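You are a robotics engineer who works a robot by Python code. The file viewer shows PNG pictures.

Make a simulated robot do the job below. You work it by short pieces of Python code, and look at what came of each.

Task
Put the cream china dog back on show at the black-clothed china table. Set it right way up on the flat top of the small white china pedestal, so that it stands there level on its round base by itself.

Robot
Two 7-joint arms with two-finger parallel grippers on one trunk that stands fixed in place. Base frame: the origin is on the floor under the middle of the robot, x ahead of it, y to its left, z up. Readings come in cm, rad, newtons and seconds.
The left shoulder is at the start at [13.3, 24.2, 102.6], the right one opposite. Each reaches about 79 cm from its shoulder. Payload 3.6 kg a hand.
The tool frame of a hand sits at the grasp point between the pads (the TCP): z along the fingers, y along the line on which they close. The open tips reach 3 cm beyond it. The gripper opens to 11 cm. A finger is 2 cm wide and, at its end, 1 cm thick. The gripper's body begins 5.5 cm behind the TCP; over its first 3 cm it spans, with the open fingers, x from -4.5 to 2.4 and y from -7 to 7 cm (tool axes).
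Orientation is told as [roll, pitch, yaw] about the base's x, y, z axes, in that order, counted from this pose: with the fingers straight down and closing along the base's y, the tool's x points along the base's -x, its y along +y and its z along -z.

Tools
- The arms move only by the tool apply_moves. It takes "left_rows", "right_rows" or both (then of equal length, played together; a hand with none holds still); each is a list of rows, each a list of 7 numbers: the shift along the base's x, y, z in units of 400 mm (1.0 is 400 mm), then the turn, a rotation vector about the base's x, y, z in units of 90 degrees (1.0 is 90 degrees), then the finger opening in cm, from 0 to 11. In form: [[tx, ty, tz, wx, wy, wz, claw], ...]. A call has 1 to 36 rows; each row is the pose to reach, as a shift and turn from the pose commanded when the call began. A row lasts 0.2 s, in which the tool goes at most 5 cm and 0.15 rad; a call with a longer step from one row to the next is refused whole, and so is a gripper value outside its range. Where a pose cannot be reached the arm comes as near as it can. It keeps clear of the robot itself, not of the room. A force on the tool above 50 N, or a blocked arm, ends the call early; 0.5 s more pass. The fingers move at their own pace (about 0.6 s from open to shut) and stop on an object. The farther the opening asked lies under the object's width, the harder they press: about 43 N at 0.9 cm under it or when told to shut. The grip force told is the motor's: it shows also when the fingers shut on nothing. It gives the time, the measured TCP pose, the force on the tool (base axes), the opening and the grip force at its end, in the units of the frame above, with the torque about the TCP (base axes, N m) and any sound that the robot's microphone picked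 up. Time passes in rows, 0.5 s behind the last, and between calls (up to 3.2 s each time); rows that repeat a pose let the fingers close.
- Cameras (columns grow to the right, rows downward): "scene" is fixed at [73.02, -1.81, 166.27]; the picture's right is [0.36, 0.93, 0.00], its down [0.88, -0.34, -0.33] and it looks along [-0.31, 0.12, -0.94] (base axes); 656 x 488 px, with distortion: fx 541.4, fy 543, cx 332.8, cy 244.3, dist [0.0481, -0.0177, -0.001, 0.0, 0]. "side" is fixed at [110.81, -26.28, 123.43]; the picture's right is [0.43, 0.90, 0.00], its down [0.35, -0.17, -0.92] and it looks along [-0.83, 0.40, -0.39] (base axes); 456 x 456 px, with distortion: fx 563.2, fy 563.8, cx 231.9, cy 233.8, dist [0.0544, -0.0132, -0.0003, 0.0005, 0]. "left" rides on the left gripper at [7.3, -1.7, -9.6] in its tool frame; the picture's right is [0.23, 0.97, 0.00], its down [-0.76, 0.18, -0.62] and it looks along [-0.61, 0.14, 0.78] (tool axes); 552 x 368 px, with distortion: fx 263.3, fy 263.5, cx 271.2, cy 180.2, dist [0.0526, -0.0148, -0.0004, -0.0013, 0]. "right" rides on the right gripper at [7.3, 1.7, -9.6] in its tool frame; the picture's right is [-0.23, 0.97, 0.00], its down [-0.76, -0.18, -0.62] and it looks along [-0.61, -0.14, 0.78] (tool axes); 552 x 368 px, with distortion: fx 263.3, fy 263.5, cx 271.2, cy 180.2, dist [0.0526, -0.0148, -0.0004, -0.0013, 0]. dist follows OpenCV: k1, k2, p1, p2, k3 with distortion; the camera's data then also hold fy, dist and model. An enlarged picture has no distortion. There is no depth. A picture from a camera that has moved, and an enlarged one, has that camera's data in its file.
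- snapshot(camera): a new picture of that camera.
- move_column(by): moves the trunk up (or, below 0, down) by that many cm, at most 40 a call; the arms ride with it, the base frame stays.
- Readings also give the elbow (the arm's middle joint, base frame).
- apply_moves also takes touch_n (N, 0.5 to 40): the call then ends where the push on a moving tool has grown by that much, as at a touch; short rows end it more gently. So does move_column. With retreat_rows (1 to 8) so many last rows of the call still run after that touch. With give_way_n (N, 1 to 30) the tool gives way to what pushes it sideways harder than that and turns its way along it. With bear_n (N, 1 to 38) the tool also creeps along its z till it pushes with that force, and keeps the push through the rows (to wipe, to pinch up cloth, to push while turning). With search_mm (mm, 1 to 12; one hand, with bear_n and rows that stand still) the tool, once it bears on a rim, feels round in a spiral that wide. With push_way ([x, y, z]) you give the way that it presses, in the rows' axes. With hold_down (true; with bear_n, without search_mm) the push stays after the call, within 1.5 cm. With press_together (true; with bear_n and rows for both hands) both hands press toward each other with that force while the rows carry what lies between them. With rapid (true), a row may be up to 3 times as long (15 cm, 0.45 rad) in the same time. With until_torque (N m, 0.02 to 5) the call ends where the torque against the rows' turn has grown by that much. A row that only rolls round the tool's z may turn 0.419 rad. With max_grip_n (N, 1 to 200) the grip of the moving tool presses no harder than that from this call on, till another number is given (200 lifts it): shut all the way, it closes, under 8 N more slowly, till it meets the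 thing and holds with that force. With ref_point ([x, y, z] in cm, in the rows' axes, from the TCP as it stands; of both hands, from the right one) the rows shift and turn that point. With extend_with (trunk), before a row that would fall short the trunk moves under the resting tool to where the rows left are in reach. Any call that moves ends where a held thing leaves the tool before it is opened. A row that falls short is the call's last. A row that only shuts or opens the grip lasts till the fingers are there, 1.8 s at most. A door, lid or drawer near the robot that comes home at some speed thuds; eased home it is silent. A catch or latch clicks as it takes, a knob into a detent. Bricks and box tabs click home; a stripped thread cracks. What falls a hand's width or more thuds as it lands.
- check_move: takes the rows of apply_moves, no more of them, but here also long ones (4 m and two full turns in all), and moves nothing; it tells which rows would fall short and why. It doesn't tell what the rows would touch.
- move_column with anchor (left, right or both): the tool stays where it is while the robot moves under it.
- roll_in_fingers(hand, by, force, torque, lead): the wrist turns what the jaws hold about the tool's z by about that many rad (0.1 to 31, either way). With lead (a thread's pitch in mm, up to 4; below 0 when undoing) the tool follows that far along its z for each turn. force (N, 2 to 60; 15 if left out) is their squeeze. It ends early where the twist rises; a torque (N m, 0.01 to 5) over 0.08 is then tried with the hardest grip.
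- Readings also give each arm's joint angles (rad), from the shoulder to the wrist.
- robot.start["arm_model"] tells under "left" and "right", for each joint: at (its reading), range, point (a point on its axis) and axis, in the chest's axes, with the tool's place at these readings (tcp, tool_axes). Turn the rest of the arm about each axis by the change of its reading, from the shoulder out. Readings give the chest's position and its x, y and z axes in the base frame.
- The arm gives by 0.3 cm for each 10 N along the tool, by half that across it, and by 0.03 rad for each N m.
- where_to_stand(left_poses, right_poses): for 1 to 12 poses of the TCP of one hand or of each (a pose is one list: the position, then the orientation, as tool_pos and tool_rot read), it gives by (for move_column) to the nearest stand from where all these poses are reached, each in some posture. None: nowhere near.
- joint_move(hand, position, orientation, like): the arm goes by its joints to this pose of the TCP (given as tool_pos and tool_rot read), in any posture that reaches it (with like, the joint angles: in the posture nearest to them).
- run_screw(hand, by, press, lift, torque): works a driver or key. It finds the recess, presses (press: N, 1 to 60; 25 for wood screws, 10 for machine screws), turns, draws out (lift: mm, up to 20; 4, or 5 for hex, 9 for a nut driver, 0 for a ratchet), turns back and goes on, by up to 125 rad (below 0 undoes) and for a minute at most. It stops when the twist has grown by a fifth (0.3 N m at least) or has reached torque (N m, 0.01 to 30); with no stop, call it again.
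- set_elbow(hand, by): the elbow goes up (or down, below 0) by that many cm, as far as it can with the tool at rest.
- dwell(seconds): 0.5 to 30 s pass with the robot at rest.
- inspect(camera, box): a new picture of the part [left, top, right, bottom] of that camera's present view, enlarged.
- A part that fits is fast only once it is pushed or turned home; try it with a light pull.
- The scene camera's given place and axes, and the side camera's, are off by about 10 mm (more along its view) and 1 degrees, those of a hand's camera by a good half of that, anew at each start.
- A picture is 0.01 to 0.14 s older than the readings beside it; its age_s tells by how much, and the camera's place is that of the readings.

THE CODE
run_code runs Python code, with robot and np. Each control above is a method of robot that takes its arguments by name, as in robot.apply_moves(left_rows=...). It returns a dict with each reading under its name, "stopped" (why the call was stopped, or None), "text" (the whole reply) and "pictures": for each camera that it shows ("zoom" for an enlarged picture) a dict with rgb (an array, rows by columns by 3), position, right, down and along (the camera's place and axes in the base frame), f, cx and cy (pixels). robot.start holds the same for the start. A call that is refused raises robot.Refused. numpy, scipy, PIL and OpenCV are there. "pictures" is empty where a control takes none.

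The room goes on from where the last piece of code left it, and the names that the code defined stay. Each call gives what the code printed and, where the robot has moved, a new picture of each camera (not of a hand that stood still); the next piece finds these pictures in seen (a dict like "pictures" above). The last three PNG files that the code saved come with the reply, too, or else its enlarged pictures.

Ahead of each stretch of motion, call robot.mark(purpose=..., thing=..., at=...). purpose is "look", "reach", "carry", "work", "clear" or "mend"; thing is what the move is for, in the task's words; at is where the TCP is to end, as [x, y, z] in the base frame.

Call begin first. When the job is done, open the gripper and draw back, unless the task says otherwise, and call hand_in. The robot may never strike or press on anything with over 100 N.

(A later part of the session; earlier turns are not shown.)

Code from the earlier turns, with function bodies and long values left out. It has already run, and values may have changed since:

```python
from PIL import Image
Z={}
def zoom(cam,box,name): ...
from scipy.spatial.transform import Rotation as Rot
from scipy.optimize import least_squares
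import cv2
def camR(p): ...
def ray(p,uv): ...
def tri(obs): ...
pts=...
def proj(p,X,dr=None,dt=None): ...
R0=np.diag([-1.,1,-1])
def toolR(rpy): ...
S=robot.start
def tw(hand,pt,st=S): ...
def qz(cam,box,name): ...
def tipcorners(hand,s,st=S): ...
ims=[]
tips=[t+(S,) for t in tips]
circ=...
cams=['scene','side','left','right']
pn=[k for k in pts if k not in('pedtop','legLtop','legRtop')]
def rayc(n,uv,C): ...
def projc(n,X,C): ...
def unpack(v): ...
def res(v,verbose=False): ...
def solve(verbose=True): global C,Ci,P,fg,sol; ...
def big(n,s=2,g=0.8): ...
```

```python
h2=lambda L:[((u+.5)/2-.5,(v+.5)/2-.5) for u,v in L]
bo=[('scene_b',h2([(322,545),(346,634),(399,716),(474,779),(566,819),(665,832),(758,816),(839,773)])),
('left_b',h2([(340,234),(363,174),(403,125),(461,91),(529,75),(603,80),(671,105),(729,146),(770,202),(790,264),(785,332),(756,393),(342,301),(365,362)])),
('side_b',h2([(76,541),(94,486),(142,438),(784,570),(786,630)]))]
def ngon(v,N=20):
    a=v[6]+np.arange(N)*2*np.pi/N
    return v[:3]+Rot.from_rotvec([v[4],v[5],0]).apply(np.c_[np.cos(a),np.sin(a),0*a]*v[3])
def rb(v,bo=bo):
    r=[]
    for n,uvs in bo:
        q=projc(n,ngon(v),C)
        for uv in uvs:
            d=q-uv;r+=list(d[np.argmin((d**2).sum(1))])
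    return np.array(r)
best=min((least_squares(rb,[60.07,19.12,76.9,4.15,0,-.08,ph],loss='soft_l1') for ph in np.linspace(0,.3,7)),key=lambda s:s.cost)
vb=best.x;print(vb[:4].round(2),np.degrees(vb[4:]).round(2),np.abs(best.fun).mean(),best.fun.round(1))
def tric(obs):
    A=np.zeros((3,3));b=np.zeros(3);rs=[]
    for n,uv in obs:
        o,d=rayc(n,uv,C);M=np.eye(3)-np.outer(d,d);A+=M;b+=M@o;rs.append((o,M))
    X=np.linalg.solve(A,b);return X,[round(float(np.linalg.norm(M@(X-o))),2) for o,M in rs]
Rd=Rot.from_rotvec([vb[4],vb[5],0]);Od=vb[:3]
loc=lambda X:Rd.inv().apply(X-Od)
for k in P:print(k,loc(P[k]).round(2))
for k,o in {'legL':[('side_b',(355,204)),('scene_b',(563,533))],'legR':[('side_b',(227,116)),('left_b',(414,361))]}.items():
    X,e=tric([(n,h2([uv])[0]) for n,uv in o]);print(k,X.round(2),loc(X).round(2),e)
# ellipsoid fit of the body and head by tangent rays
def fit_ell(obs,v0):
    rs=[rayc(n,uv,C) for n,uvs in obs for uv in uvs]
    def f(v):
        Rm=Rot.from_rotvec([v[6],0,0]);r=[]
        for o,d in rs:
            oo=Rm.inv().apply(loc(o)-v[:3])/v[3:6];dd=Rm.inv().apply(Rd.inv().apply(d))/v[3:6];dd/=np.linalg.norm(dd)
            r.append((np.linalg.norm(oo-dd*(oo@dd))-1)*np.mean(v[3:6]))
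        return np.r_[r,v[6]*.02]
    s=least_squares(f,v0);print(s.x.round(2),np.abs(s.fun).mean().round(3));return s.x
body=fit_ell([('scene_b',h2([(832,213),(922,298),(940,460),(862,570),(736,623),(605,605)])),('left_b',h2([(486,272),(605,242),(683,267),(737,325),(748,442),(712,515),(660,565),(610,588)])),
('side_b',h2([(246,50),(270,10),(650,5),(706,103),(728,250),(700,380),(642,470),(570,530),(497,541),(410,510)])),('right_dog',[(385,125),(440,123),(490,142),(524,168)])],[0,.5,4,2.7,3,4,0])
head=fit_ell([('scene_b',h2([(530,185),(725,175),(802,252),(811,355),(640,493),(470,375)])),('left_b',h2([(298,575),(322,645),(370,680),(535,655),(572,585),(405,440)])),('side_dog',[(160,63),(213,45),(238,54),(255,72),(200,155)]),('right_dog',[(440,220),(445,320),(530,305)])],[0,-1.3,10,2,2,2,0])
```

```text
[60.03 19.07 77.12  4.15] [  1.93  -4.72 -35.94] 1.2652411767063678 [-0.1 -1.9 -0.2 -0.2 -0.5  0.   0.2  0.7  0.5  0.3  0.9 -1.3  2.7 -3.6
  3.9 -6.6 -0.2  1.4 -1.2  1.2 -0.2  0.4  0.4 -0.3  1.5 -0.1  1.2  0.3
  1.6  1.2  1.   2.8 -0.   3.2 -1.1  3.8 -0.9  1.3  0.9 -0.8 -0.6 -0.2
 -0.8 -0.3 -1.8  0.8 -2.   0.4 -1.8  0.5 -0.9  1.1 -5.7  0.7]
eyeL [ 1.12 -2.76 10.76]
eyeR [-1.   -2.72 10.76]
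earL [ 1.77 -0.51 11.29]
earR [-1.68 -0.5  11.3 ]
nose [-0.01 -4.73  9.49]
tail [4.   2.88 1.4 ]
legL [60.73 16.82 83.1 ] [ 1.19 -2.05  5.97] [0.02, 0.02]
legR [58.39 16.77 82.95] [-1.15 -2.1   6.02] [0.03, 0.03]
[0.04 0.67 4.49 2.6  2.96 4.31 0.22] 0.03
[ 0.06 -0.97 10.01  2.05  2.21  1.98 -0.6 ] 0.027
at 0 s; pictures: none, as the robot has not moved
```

```python
def onz(n,uv,z):
    o,d=rayc(n,uv,C);return (o+d*(z-o[2])/d[2]).round(1)
print('table corner',tric([('scene',(141,298)),('right',(205,62)),('side',(12,391))]))
print('cup',onz('scene',(605,296),81),'rabbit',onz('scene',(584,185),76),'vase',onz('left',(485,158),77))
def pose_of(st,h='left'): return np.array(st[h+'_tool_pos'],float),toolR(st[h+'_tool_rot'])
def row(p0,Rm0,p,Rm,w): return list((np.array(p)-p0)/40)+list(Rot.from_matrix(Rm@Rm0.T).as_rotvec()/(np.pi/2))+[float(w)]
def rpy(Rm): return Rot.from_matrix(Rm@R0.T).as_euler('xyz')
p0,Rm0=pose_of(S)
Bc=Od+Rd.apply([0.03,0.55,4.5])
for yaw in [90,-90]:
  for tilt in [25]:
    Rl=(Rot.from_euler('x',-tilt,degrees=True)*Rot.from_euler('z',yaw,degrees=True)).as_matrix()@R0
    Rg=Rd.as_matrix()@Rl;pg=Bc-Rg[:,2]*1.6
    pre=pg-Rg[:,2]*11
    print(yaw,tilt,pg.round(2),pre.round(2),Rg[:,2].round(2),rpy(Rg).round(3))
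    rv=Rot.from_matrix(Rg@Rm0.T).as_rotvec()
    rows=[row(p0,Rm0,p0+(pre-p0)*s,Rot.from_rotvec(rv*s).as_matrix()@Rm0,9) for s in np.linspace(0,1,15)[1:]]
    rows+=[row(p0,Rm0,pre+(pg-pre)*s,Rg,9) for s in (.33,.66,1)]
    rows+=[row(p0,Rm0,pg+[0,0,12],Rl,9),row(p0,Rm0,[65,0.2,95],Rl,9),row(p0,Rm0,[65,0.2,91],Rl,9)]
    print(robot.check_move(left_rows=rows))
```

```text
table corner (array([ 40.79032838, -24.91275082,  74.48582455]), [0.07, 0.14, 0.07])
cup [68.7 46.6 81. ] rabbit [48.9 56.3 76. ] vase [50.8 70.2 77. ]
90 25 [59.57 20.1  83.09] [58.74 24.41 93.17] [ 0.08 -0.39 -0.92] [-0.089  0.401  1.534]
{'stopped': None, 'text': 'every row is in reach', 'every row is in reach': '', 'pictures': {}}
-90 25 [59.57 20.1  83.09] [58.74 24.41 93.17] [ 0.08 -0.39 -0.92] [ 0.089 -0.401 -1.607]
{'stopped': None, 'text': 'left hand would fall short: row 3, 4, 5, 6, 7, 8, 9, 10, 11, 12, 13, 14, 15, 16, 17, 18, 19, 20 (row 3: joint 7 at its end (1 is at the shoulder); short by 1.2 cm and 0.052 rad; another posture of the arm reaches the last pose; with extend_with the robot looks for a place from which the rows are in reach)', 'left hand would fall short': 'row 3, 4, 5, 6, 7, 8, 9, 10, 11, 12, 13, 14, 15, 16, 17, 18, 19, 20 (row 3: joint 7 at its end (1 is at the shoulder); short by 1.2 cm and 0.052 rad; another posture of the arm reaches the last pose; with extend_with the robot looks for a place from which the rows are in reach)', 'pictures': {}}
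at 0 s; pictures: scene, side
```

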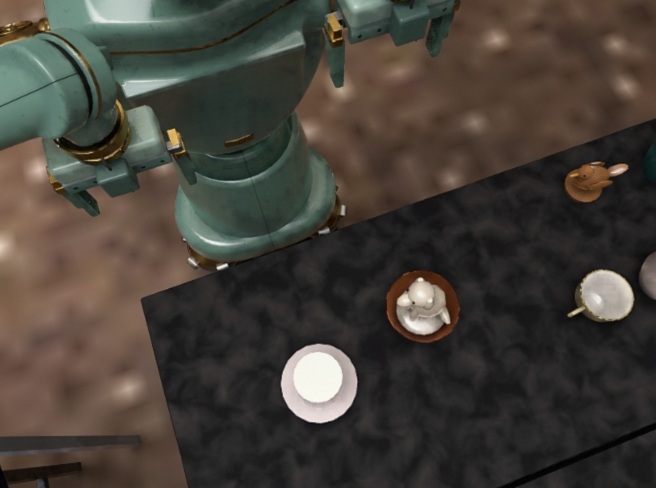

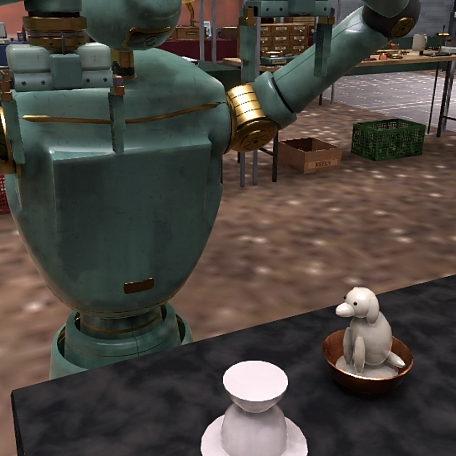

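```python
Rl=(Rot.from_euler('x',-28,degrees=True)*Rot.from_euler('z',90,degrees=True)).as_matrix()@R0
Rg=Rd.as_matrix()@Rl;pg=Bc-Rg[:,2]*1.3;pre=pg-Rg[:,2]*10.5
def bez(Q,s):
    Q=[np.array(q,float) for q in Q]
    while len(Q)>1:Q=[a+(b-a)*s for a,b in zip(Q,Q[1:])]
    return Q[0]
ease=lambda n:[(lambda t:t*t*(3-2*t))(i/n) for i in range(1,n+1)]
def steps(rows):
    a=np.vstack([np.zeros(7),rows]);Rr=Rot.from_rotvec(a[:,3:6]*np.pi/2)
    return (np.linalg.norm(np.diff(a[:,:3],axis=0),axis=1)*40).max(),(Rr[1:]*Rr[:-1].inv()).magnitude().max()
rv=Rot.from_matrix(Rg@Rm0.T).as_rotvec()
Q=[p0,pre-Rg[:,2]*9,pre]
rows=[row(p0,Rm0,bez(Q,s),Rot.from_rotvec(rv*s).as_matrix()@Rm0,11-3*s) for s in ease(17)]
print(steps(rows));ck=robot.check_move(left_rows=rows);print(ck['text'])
if 'every row' in ck['text']:
    robot.mark(purpose='reach',thing='cream china dog',at=[float(a) for a in pg])
    r1=robot.apply_moves(left_rows=rows);print(r1['text']);cmd=(pre.copy(),Rg.copy());print(pre,rpy(Rg))
```

```text
(np.float64(3.434569114774178), np.float64(0.14111876029397413))
every row is in reach
time_s: 4.3
left_tool_pos: [58.73, 24.67, 92.44]
left_tool_rot: [-0.09, 0.449, 1.524]
left_force: [0.3, 0.0, -0.8]
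left_wrist_torque: [0.02, -0.02, 0.0]
left_width: 8.22
left_grasp_force: 0.1
left_joint angles: [1.883, 0.96, -1.339, 1.634, -1.796, 1.745, -1.443]
left_elbow: [33.67, 48.07, 103.28]
right_tool_pos: [38.83, -13.72, 108.26]
right_tool_rot: [0.0, 0.002, 0.001]
right_force: [0.0, 0.2, 0.4]
right_wrist_torque: [0.02, -0.01, -0.01]
right_width: 10.99
right_grasp_force: 0.2
right_joint angles: [2.506, 0.654, -1.379, 2.014, -1.714, 2.311, -2.485]
right_elbow: [34.78, -41.09, 118.1]
left joints allow a turn about the tool's z of: [1.571, -4.538]
trunk travel left (down, up): [-14.6, 61.7]
chest position: [11.58, 0.0, 103.32]
chest axes: [[0.9479, 0.0, -0.3184], [0.0, 1.0, -0.0001], [0.3184, 0.0001, 0.9479]]
[58.82272264 24.65528453 92.18361843] [-0.09155408  0.45334134  1.52922021]
at 4 s; pictures: scene, left, side
```

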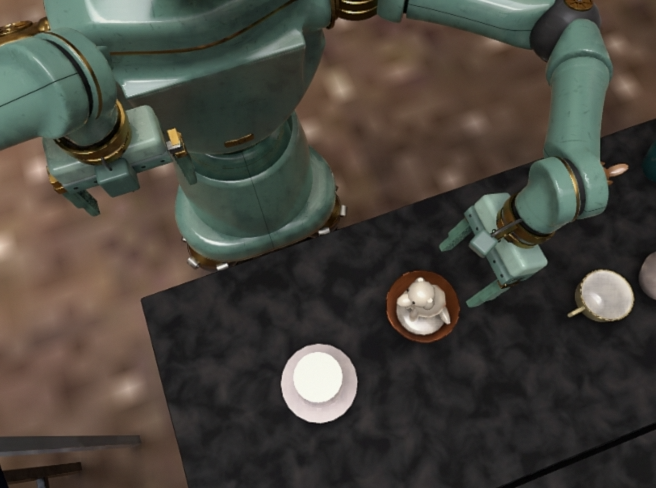

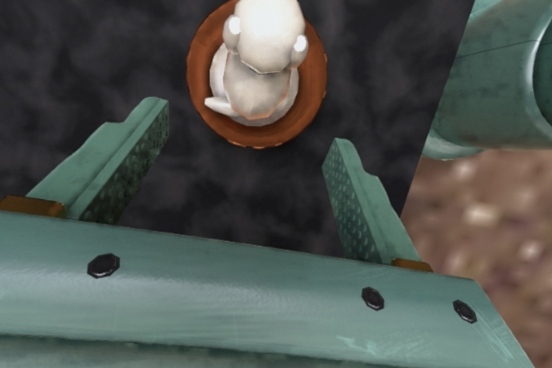

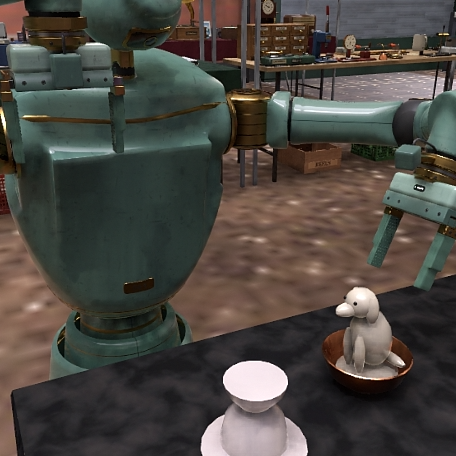

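```python
def circle(c,N=40):
    a=np.arange(N)*2*np.pi/N;return np.c_[c[0]+c[3]*np.cos(a),c[1]+c[3]*np.sin(a),c[2]+0*a]
def tipc(st,h='left'): return tw(h,[[x*fg[0],s*(st[h+'_width']/2+fg[1]),3] for s in(-1,1) for x in(-1,1)],st)
def overlay(n,sets,s=2):
    im=big(n,s)
    for X,col in sets:
        for q in projc(n,X,C): cv2.circle(im,(int(round((q[0]+.5)*s-.5)),int(round((q[1]+.5)*s-.5))),3,col,-1)
    Image.fromarray(im).save(n+'.png')
sets=[(np.array(list(P.values())),(255,0,0)),(ngon(vb),(0,255,0)),(circle(Ci['rim']),(0,128,255)),(tipc(r1),(255,0,255))]
qz('left',[130,0,370,160],'left_c');overlay('left_c',sets)
qz('side',[320,230,456,366],'side_c');overlay('side_c',sets)
qz('scene',[380,230,520,345],'scene_c');overlay('scene_c',sets)
```

```text
at 4 s; pictures: left_c.png, side_c.png, scene_c.png
```

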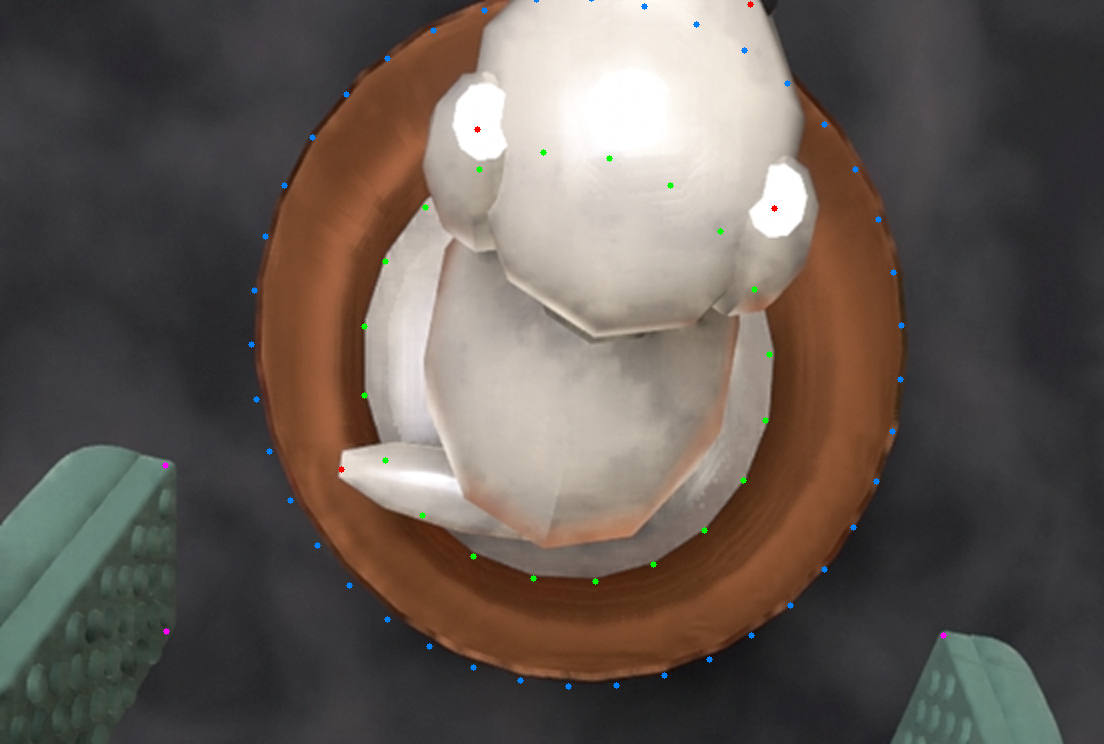

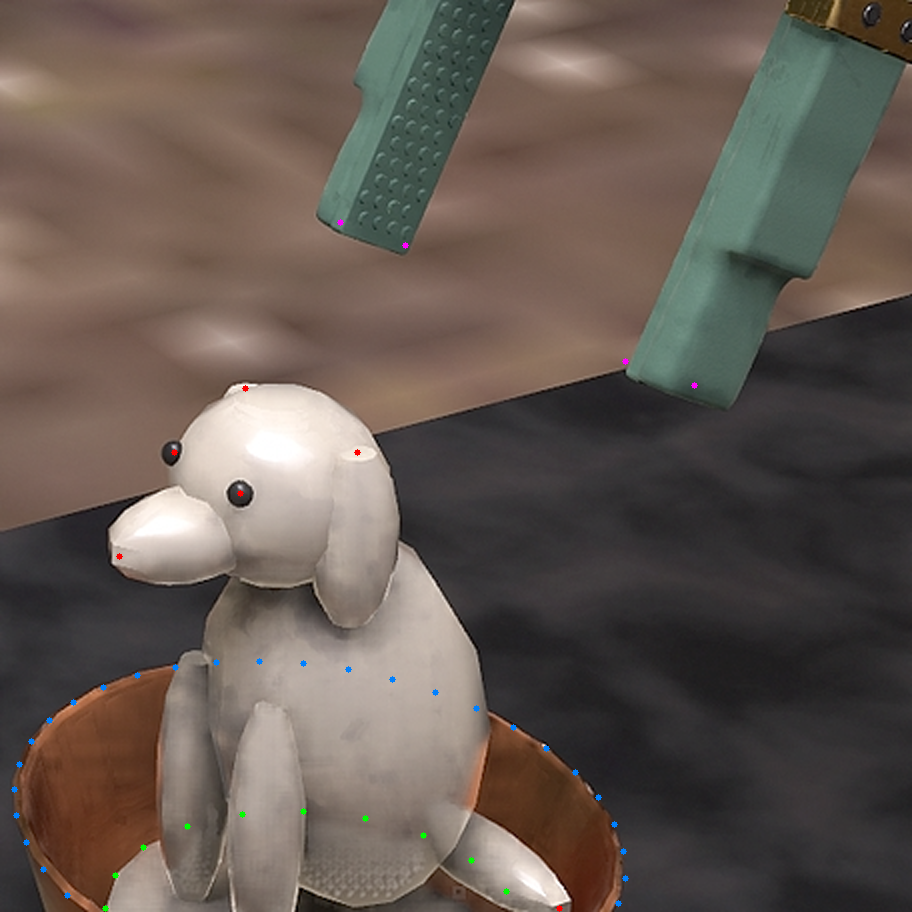

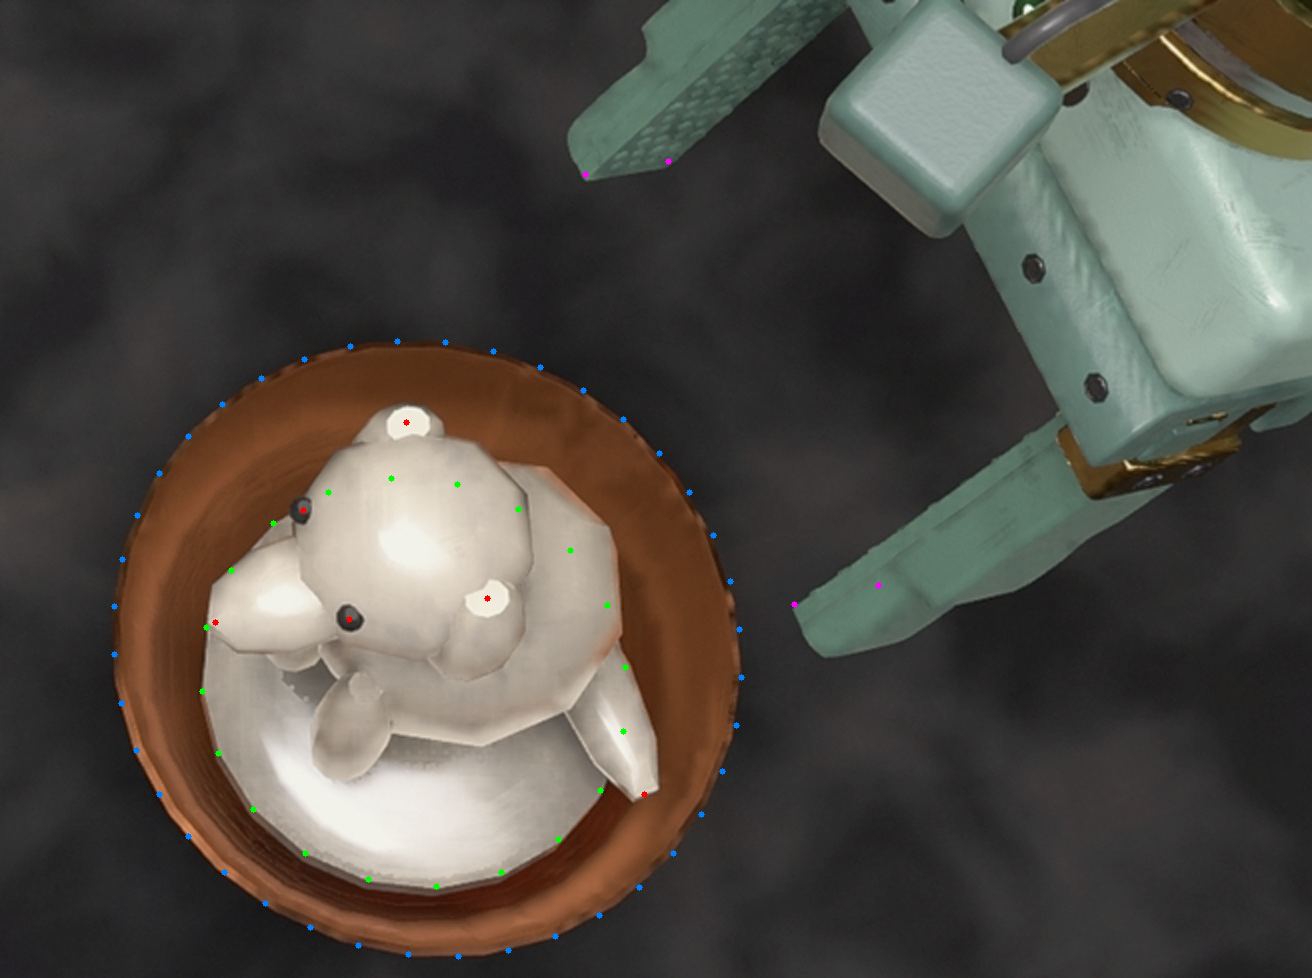

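```python
pc,Rc=cmd
rows=[row(pc,Rc,pc+(pg-pc)*s,Rg,8-0.5*s) for s in ease(8)]
print(steps(rows))
robot.mark(purpose='reach',thing='cream china dog',at=[float(a) for a in pg])
r2=robot.apply_moves(left_rows=rows);print(r2['text']);cmd=(pg.copy(),Rg.copy());print(pg)
sets=[(np.array(list(P.values())),(255,0,0)),(ngon(vb),(0,255,0)),(Od+Rd.apply([[2.6,.67,4.5],[-2.6,.67,4.5]]),(0,128,255)),(tipc(r2),(255,0,255))]
qz('side',[310,265,440,395],'side_d');overlay('side_d',sets)
qz('scene',[370,250,500,355],'scene_d');overlay('scene_d',sets)
```

```text
(np.float64(1.927734375000004), np.float64(0.0))
time_s: 6.3
left_tool_pos: [59.36, 20.02, 83.02]
left_tool_rot: [-0.092, 0.449, 1.532]
left_force: [-0.5, 0.8, -0.5]
left_wrist_torque: [0.01, 0.02, -0.02]
left_width: 7.58
left_grasp_force: 0.1
left_joint angles: [1.686, 0.869, -1.358, 1.655, -1.861, 1.506, -1.295]
left_elbow: [35.37, 46.14, 98.5]
right_tool_pos: [38.83, -13.73, 108.26]
right_tool_rot: [0.0, 0.002, 0.001]
right_force: [-0.2, -0.7, -0.4]
right_wrist_torque: [-0.02, -0.01, -0.04]
right_width: 10.99
right_grasp_force: 0.1
right_joint angles: [2.506, 0.654, -1.379, 2.014, -1.714, 2.311, -2.485]
right_elbow: [34.78, -41.09, 118.1]
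left joints allow a turn about the tool's z of: [1.745, -4.712]
trunk travel left (down, up): [-14.6, 61.7]
chest position: [11.58, 0.0, 103.31]
chest axes: [[0.9479, 0.0, -0.3185], [0.0, 1.0, 0.0], [0.3185, 0.0001, 0.9479]]
[59.59152787 20.03989755 82.78377048]
at 6 s; pictures: scene, left, side, side_d.png, scene_d.png
```

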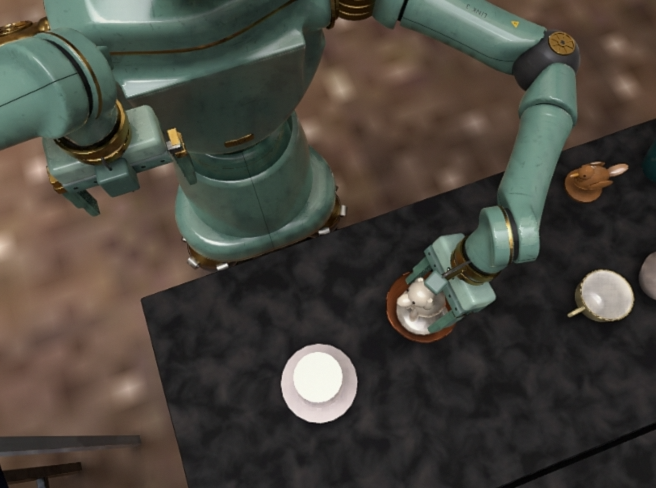

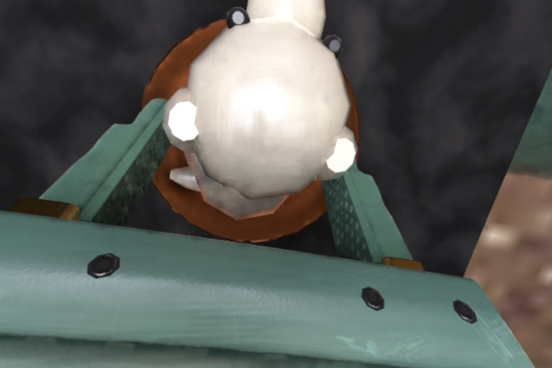

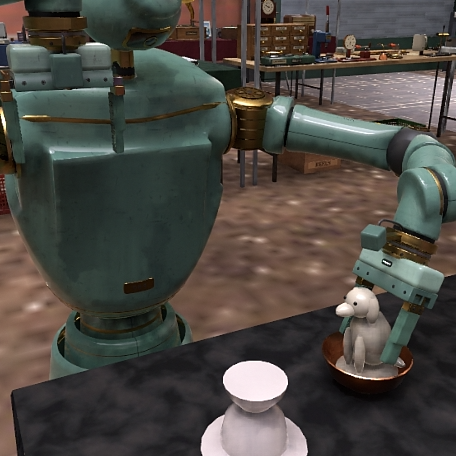

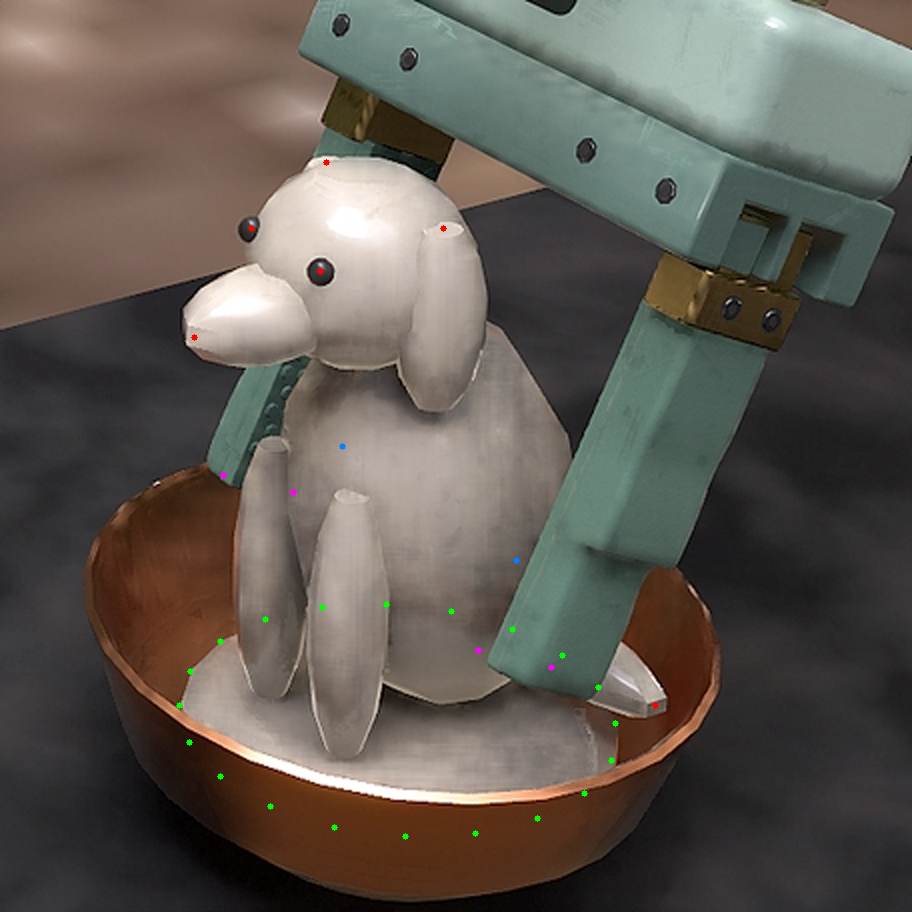

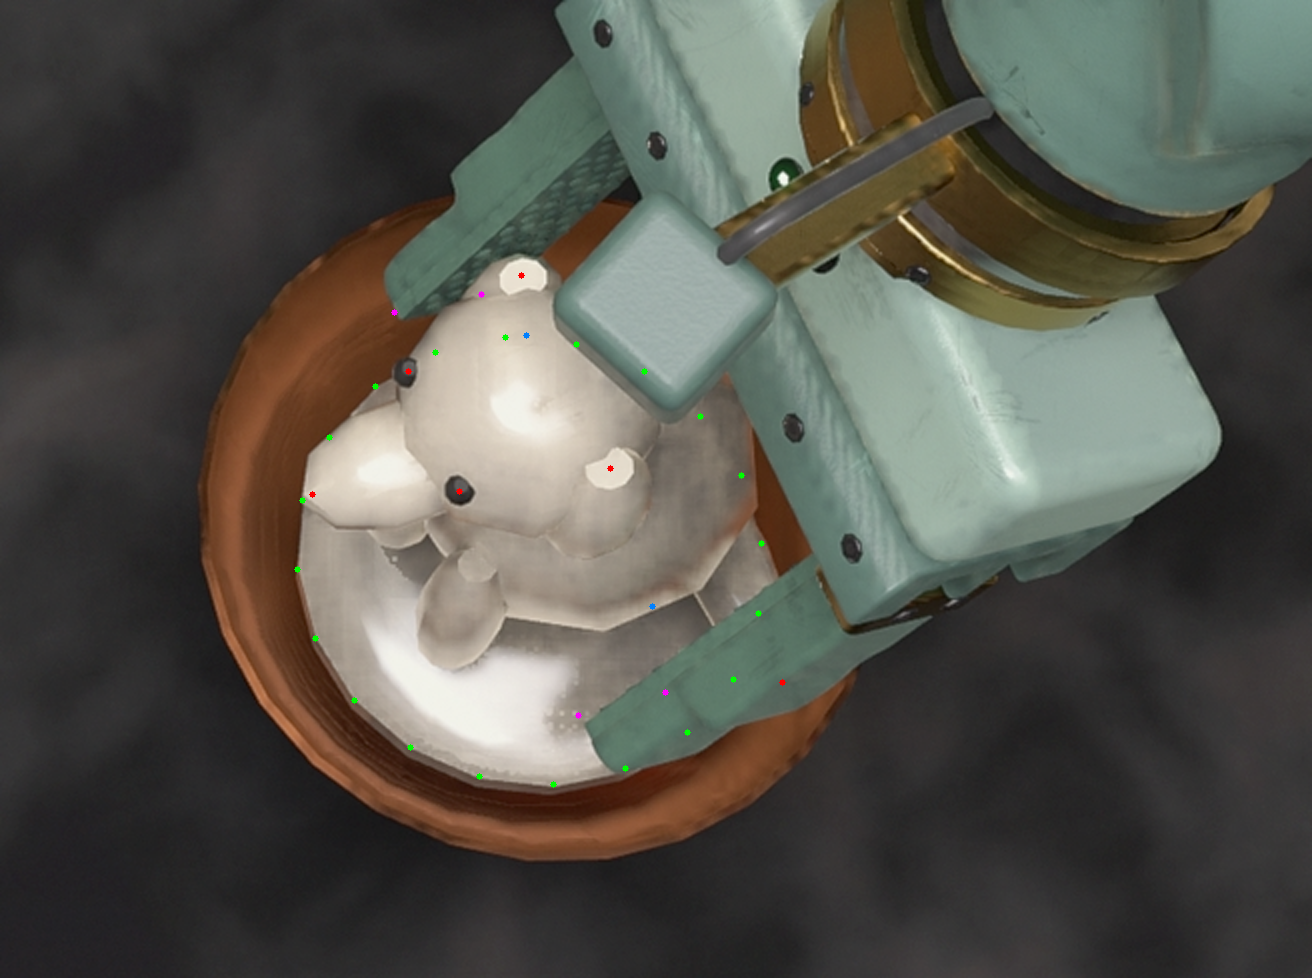

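```python
r3=robot.apply_moves(left_rows=[[0,0,0,0,0,0,0]],max_grip_n=20);print(r3['text'])
sets=sets[:3]
qz('side',[310,265,440,395],'side_d');overlay('side_d',sets)
qz('scene',[370,250,500,355],'scene_d');overlay('scene_d',sets)
```

```text
time_s: 8.2
left_tool_pos: [59.41, 20.06, 83.05]
left_tool_rot: [-0.089, 0.449, 1.533]
left_force: [1.5, -1.4, -0.1]
left_mean force: [0.65, -0.34, 0.37]
left_wrist_torque: [-0.01, -0.02, 0.01]
left_width: 4.78
left_grasp_force: 17.0
left_joint angles: [1.686, 0.869, -1.358, 1.651, -1.859, 1.508, -1.299]
left_elbow: [35.37, 46.14, 98.5]
right_tool_pos: [38.85, -13.74, 108.25]
right_tool_rot: [0.0, 0.002, 0.001]
right_force: [0.9, 0.2, 0.0]
right_mean force: [-0.2, 0.1, -0.03]
right_wrist_torque: [-0.02, 0.04, 0.01]
right_width: 10.99
right_grasp_force: 0.0
right_joint angles: [2.506, 0.654, -1.379, 2.014, -1.714, 2.309, -2.485]
right_elbow: [34.78, -41.09, 118.1]
left joints allow a turn about the tool's z of: [1.745, -4.712]
trunk travel left (down, up): [-14.6, 61.7]
chest position: [11.6, -0.02, 103.31]
chest axes: [[0.9479, 0.0, -0.3186], [0.0001, 1.0, 0.0001], [0.3186, -0.0001, 0.9479]]
at 8 s; pictures: scene, left, side, side_d.png, scene_d.png
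```

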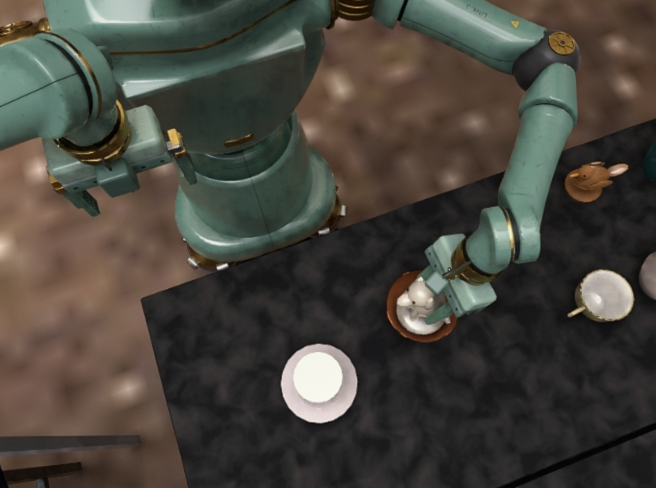

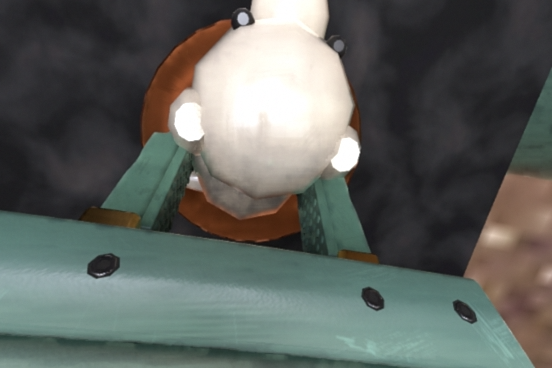

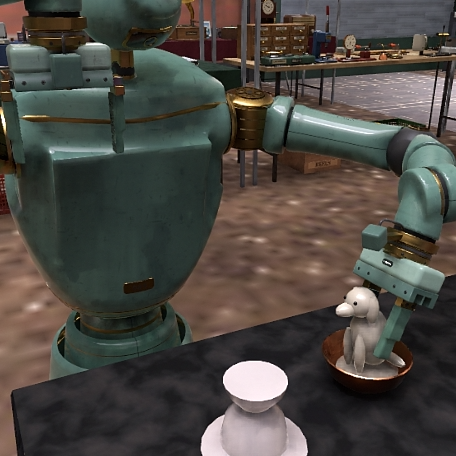

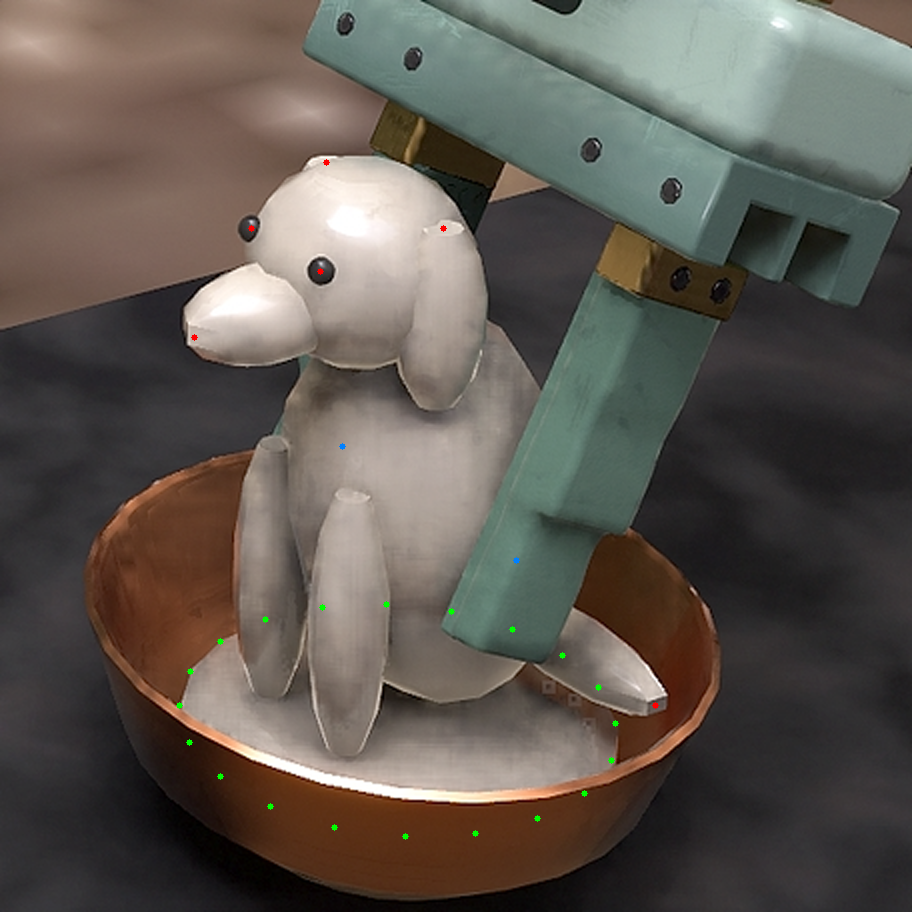

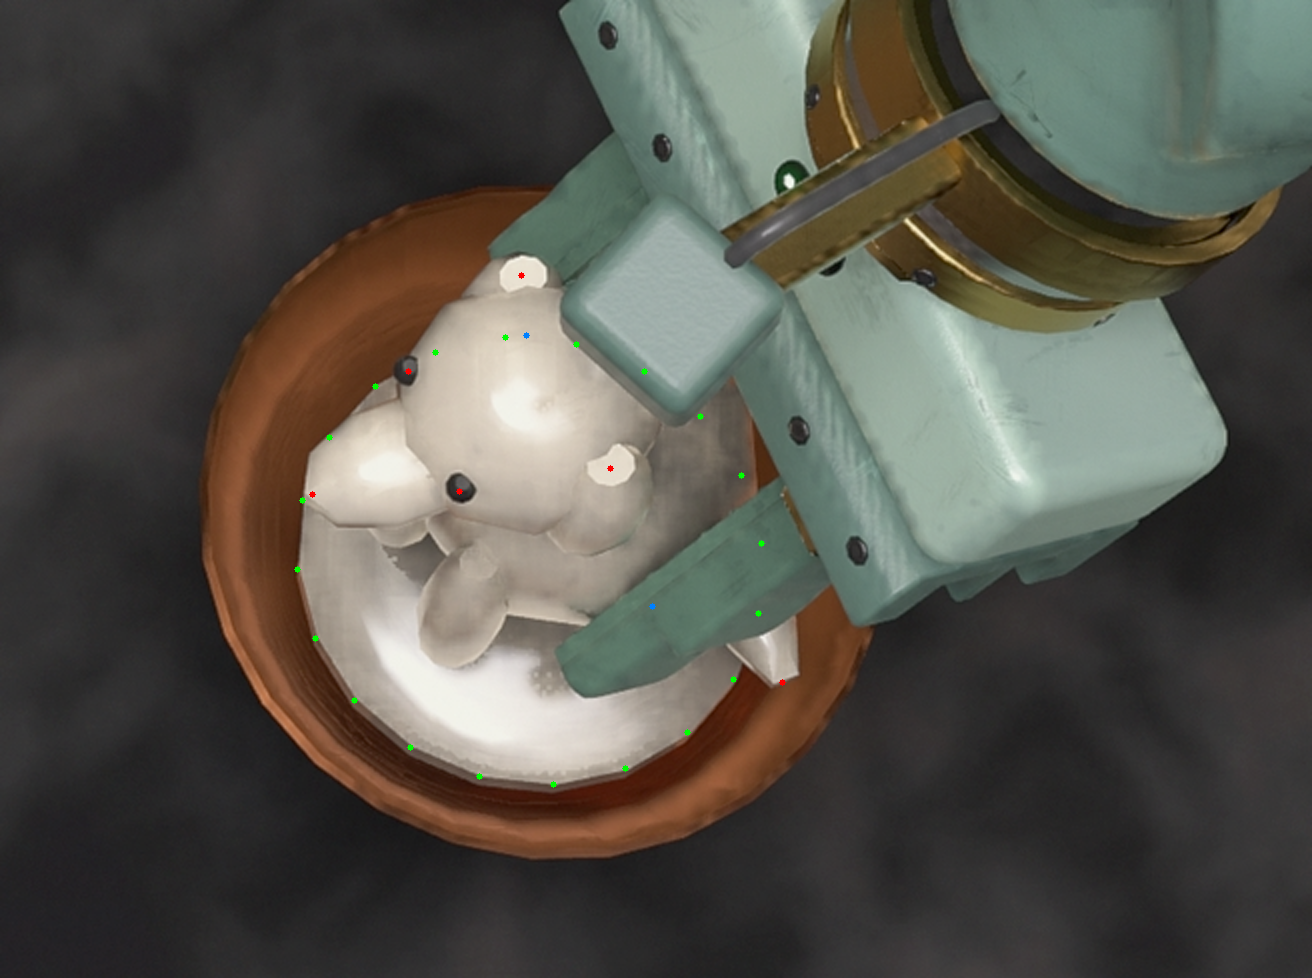

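```python
hand0=seen['left']['rgb'].copy()
off=loc(pg)   # TCP in the dog's frame
ped=Ci['pedtop'][:3].copy()
place=ped+off+[0,0,0.6];print(off,place)
pc,Rc=cmd
up=pc+[0.5,-0.8,12.0]
rv=Rot.from_matrix(Rl@Rc.T).as_rotvec()
Q=[pc,pc+[-0.1,0,4],pc+[-0.1,0,8.5],up]
rows=[row(pc,Rc,bez(Q,s),Rot.from_rotvec(rv*np.clip((s-.2)/.8,0,1)).as_matrix()@Rc,0) for s in ease(9)]
robot.mark(purpose='carry',thing='cream china dog',at=[float(a) for a in place])
r4=robot.apply_moves(left_rows=rows);print(r4['text']);cmd=(up.copy(),Rl.copy())
Pl={k:loc(P[k]) for k in P};Bl=loc(ngon(vb))
O2=up-off
sets=[(O2+np.array(list(Pl.values())),(255,0,0)),(O2+Bl,(0,255,0))]
qz('side',[310,190,445,325],'side_e');overlay('side_e',sets)
qz('scene',[380,270,500,380],'scene_e');overlay('scene_e',sets)
```

```text
[0.03       1.16031303 5.64783187] [65.06262135  0.20569951 90.97239668]
time_s: 10.2
left_tool_pos: [59.93, 19.28, 94.64]
left_tool_rot: [-0.006, 0.482, 1.568]
left_force: [-0.4, 0.8, 0.0]
left_wrist_torque: [0.02, -0.02, -0.02]
left_width: 3.66
left_grasp_force: 0.0
left_joint angles: [1.925, 0.799, -1.333, 1.529, -1.777, 1.806, -1.372]
left_elbow: [37.1, 44.56, 104.09]
right_tool_pos: [38.83, -13.74, 108.25]
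right_tool_rot: [0.0, 0.002, 0.001]
right_force: [-0.4, 0.4, 0.0]
right_wrist_torque: [-0.02, 0.0, -0.01]
right_width: 10.99
right_grasp_force: 0.0
right_joint angles: [2.506, 0.654, -1.381, 2.014, -1.714, 2.311, -2.485]
right_elbow: [34.78, -41.09, 118.1]
left joints allow a turn about the tool's z of: [1.571, -4.887]
trunk travel left (down, up): [-14.6, 61.7]
chest position: [11.58, -0.02, 103.31]
chest axes: [[0.9479, 0.0, -0.3185], [0.0, 1.0, 0.0001], [0.3185, -0.0001, 0.9479]]
stopped in row 9 (left hand): the held thing left the tool; the commanded pose is now the measured one
at 12 s; pictures: scene, left, side, side_e.png, scene_e.png
```

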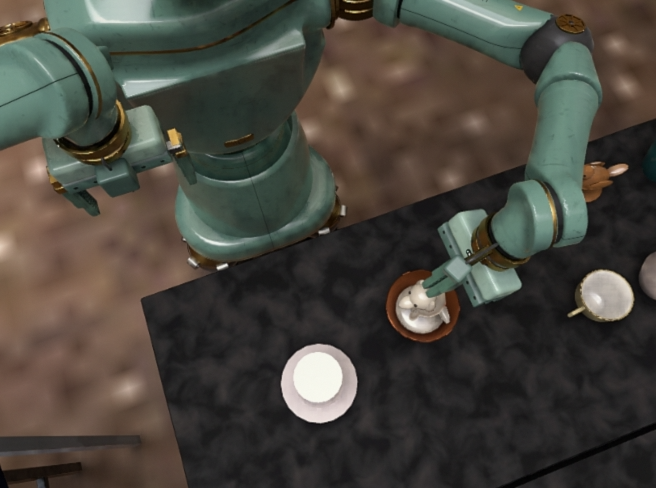

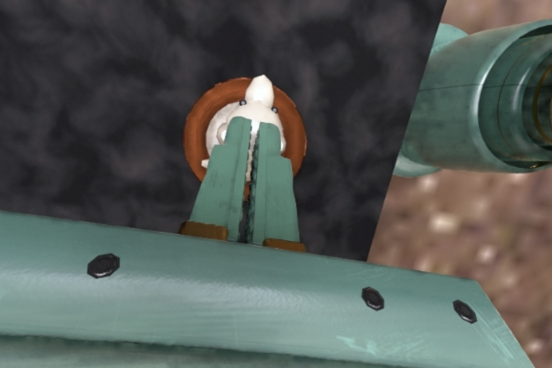

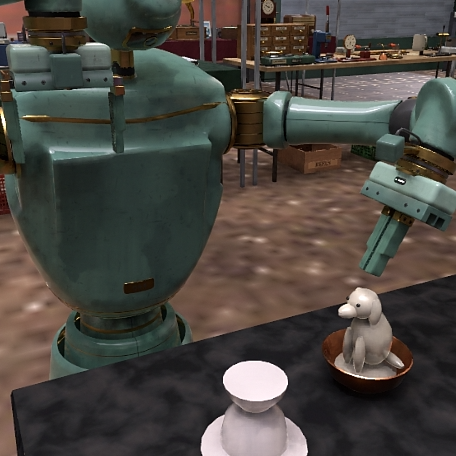

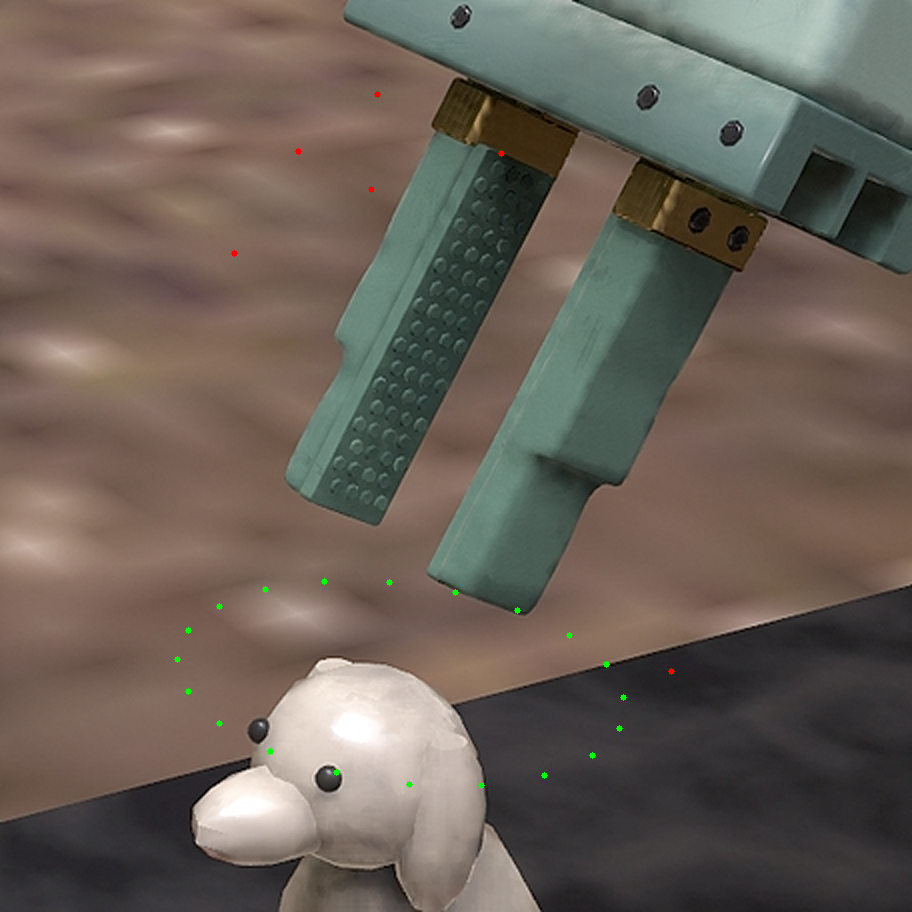

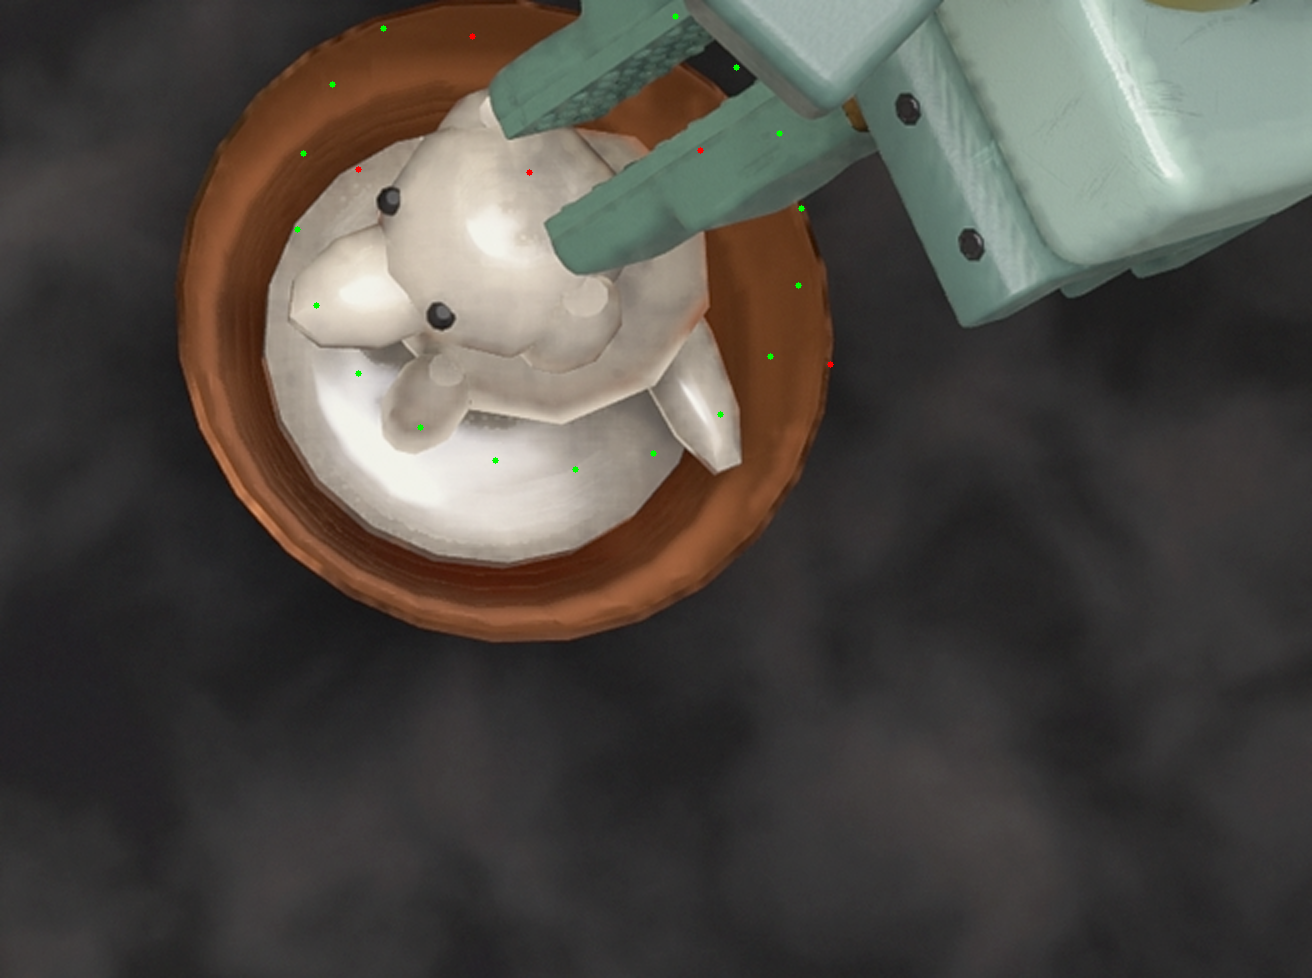

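```python
print({k:v for k,v in r4.items() if k not in('text','pictures')})
sets=[(np.array(list(P.values())),(255,0,0)),(ngon(vb),(0,255,0)),(circle(Ci['rim']),(0,128,255))]
qz('side',[305,275,430,400],'side_f');overlay('side_f',sets)
qz('scene',[383,268,463,346],'scene_f');overlay('scene_f',sets)
qz('left',[165,65,335,190],'left_f');overlay('left_f',sets)
for n,uv in [('side_e',(329,778)),('side_e',(259,730))]: print(n,rayc(n,h2([uv])[0],C)[1])
print(tric([('side_e',h2([(329,778)])[0]),('scene_e',h2([(441,316)])[0])]),tric([('side_e',h2([(261,730)])[0]),('scene_e',h2([(391,201)])[0])]))
print({k:v['age_s'] for k,v in r4['pictures'].items()})
```

```text
{'stopped': 'stopped in row 9 (left hand): the held thing left the tool; the commanded pose is now the measured one', 'time_s': 10.2, 'left_tool_pos': [59.93, 19.28, 94.64], 'left_tool_rot': [-0.006, 0.482, 1.568], 'left_force': [-0.4, 0.8, 0.0], 'left_wrist_torque': [0.02, -0.02, -0.02], 'left_width': 3.66, 'left_grasp_force': 0.0, 'left_joint angles': [1.925, 0.799, -1.333, 1.529, -1.777, 1.806, -1.372], 'left_elbow': [37.1, 44.56, 104.09], 'right_tool_pos': [38.83, -13.74, 108.25], 'right_tool_rot': [0.0, 0.002, 0.001], 'right_force': [-0.4, 0.4, 0.0], 'right_wrist_torque': [-0.02, 0.0, -0.01], 'right_width': 10.99, 'right_grasp_force': 0.0, 'right_joint angles': [2.506, 0.654, -1.381, 2.014, -1.714, 2.311, -2.485], 'right_elbow': [34.78, -41.09, 118.1], "left joints allow a turn about the tool's z of": [1.571, -4.887], 'trunk travel left (down, up)': [-14.6, 61.7], 'chest position': [11.58, -0.02, 103.31], 'chest axes': [[0.9479, 0.0, -0.3185], [0.0, 1.0, 0.0001], [0.3185, -0.0001, 0.9479]], 'stopped in row 9 (left hand)': 'the held thing left the tool; the commanded pose is now the measured one'}
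side_e [-0.67008009  0.56765335 -0.47843103]
side_e [-0.68550344  0.55648394 -0.46962345]
(array([60.72861326, 16.07697175, 87.79787708]), [0.02, 0.02]) (array([58.62926385, 16.07364423, 87.78378689]), [0.02, 0.02])
{}
at 12 s; pictures: side_f.png, scene_f.png, left_f.png
```

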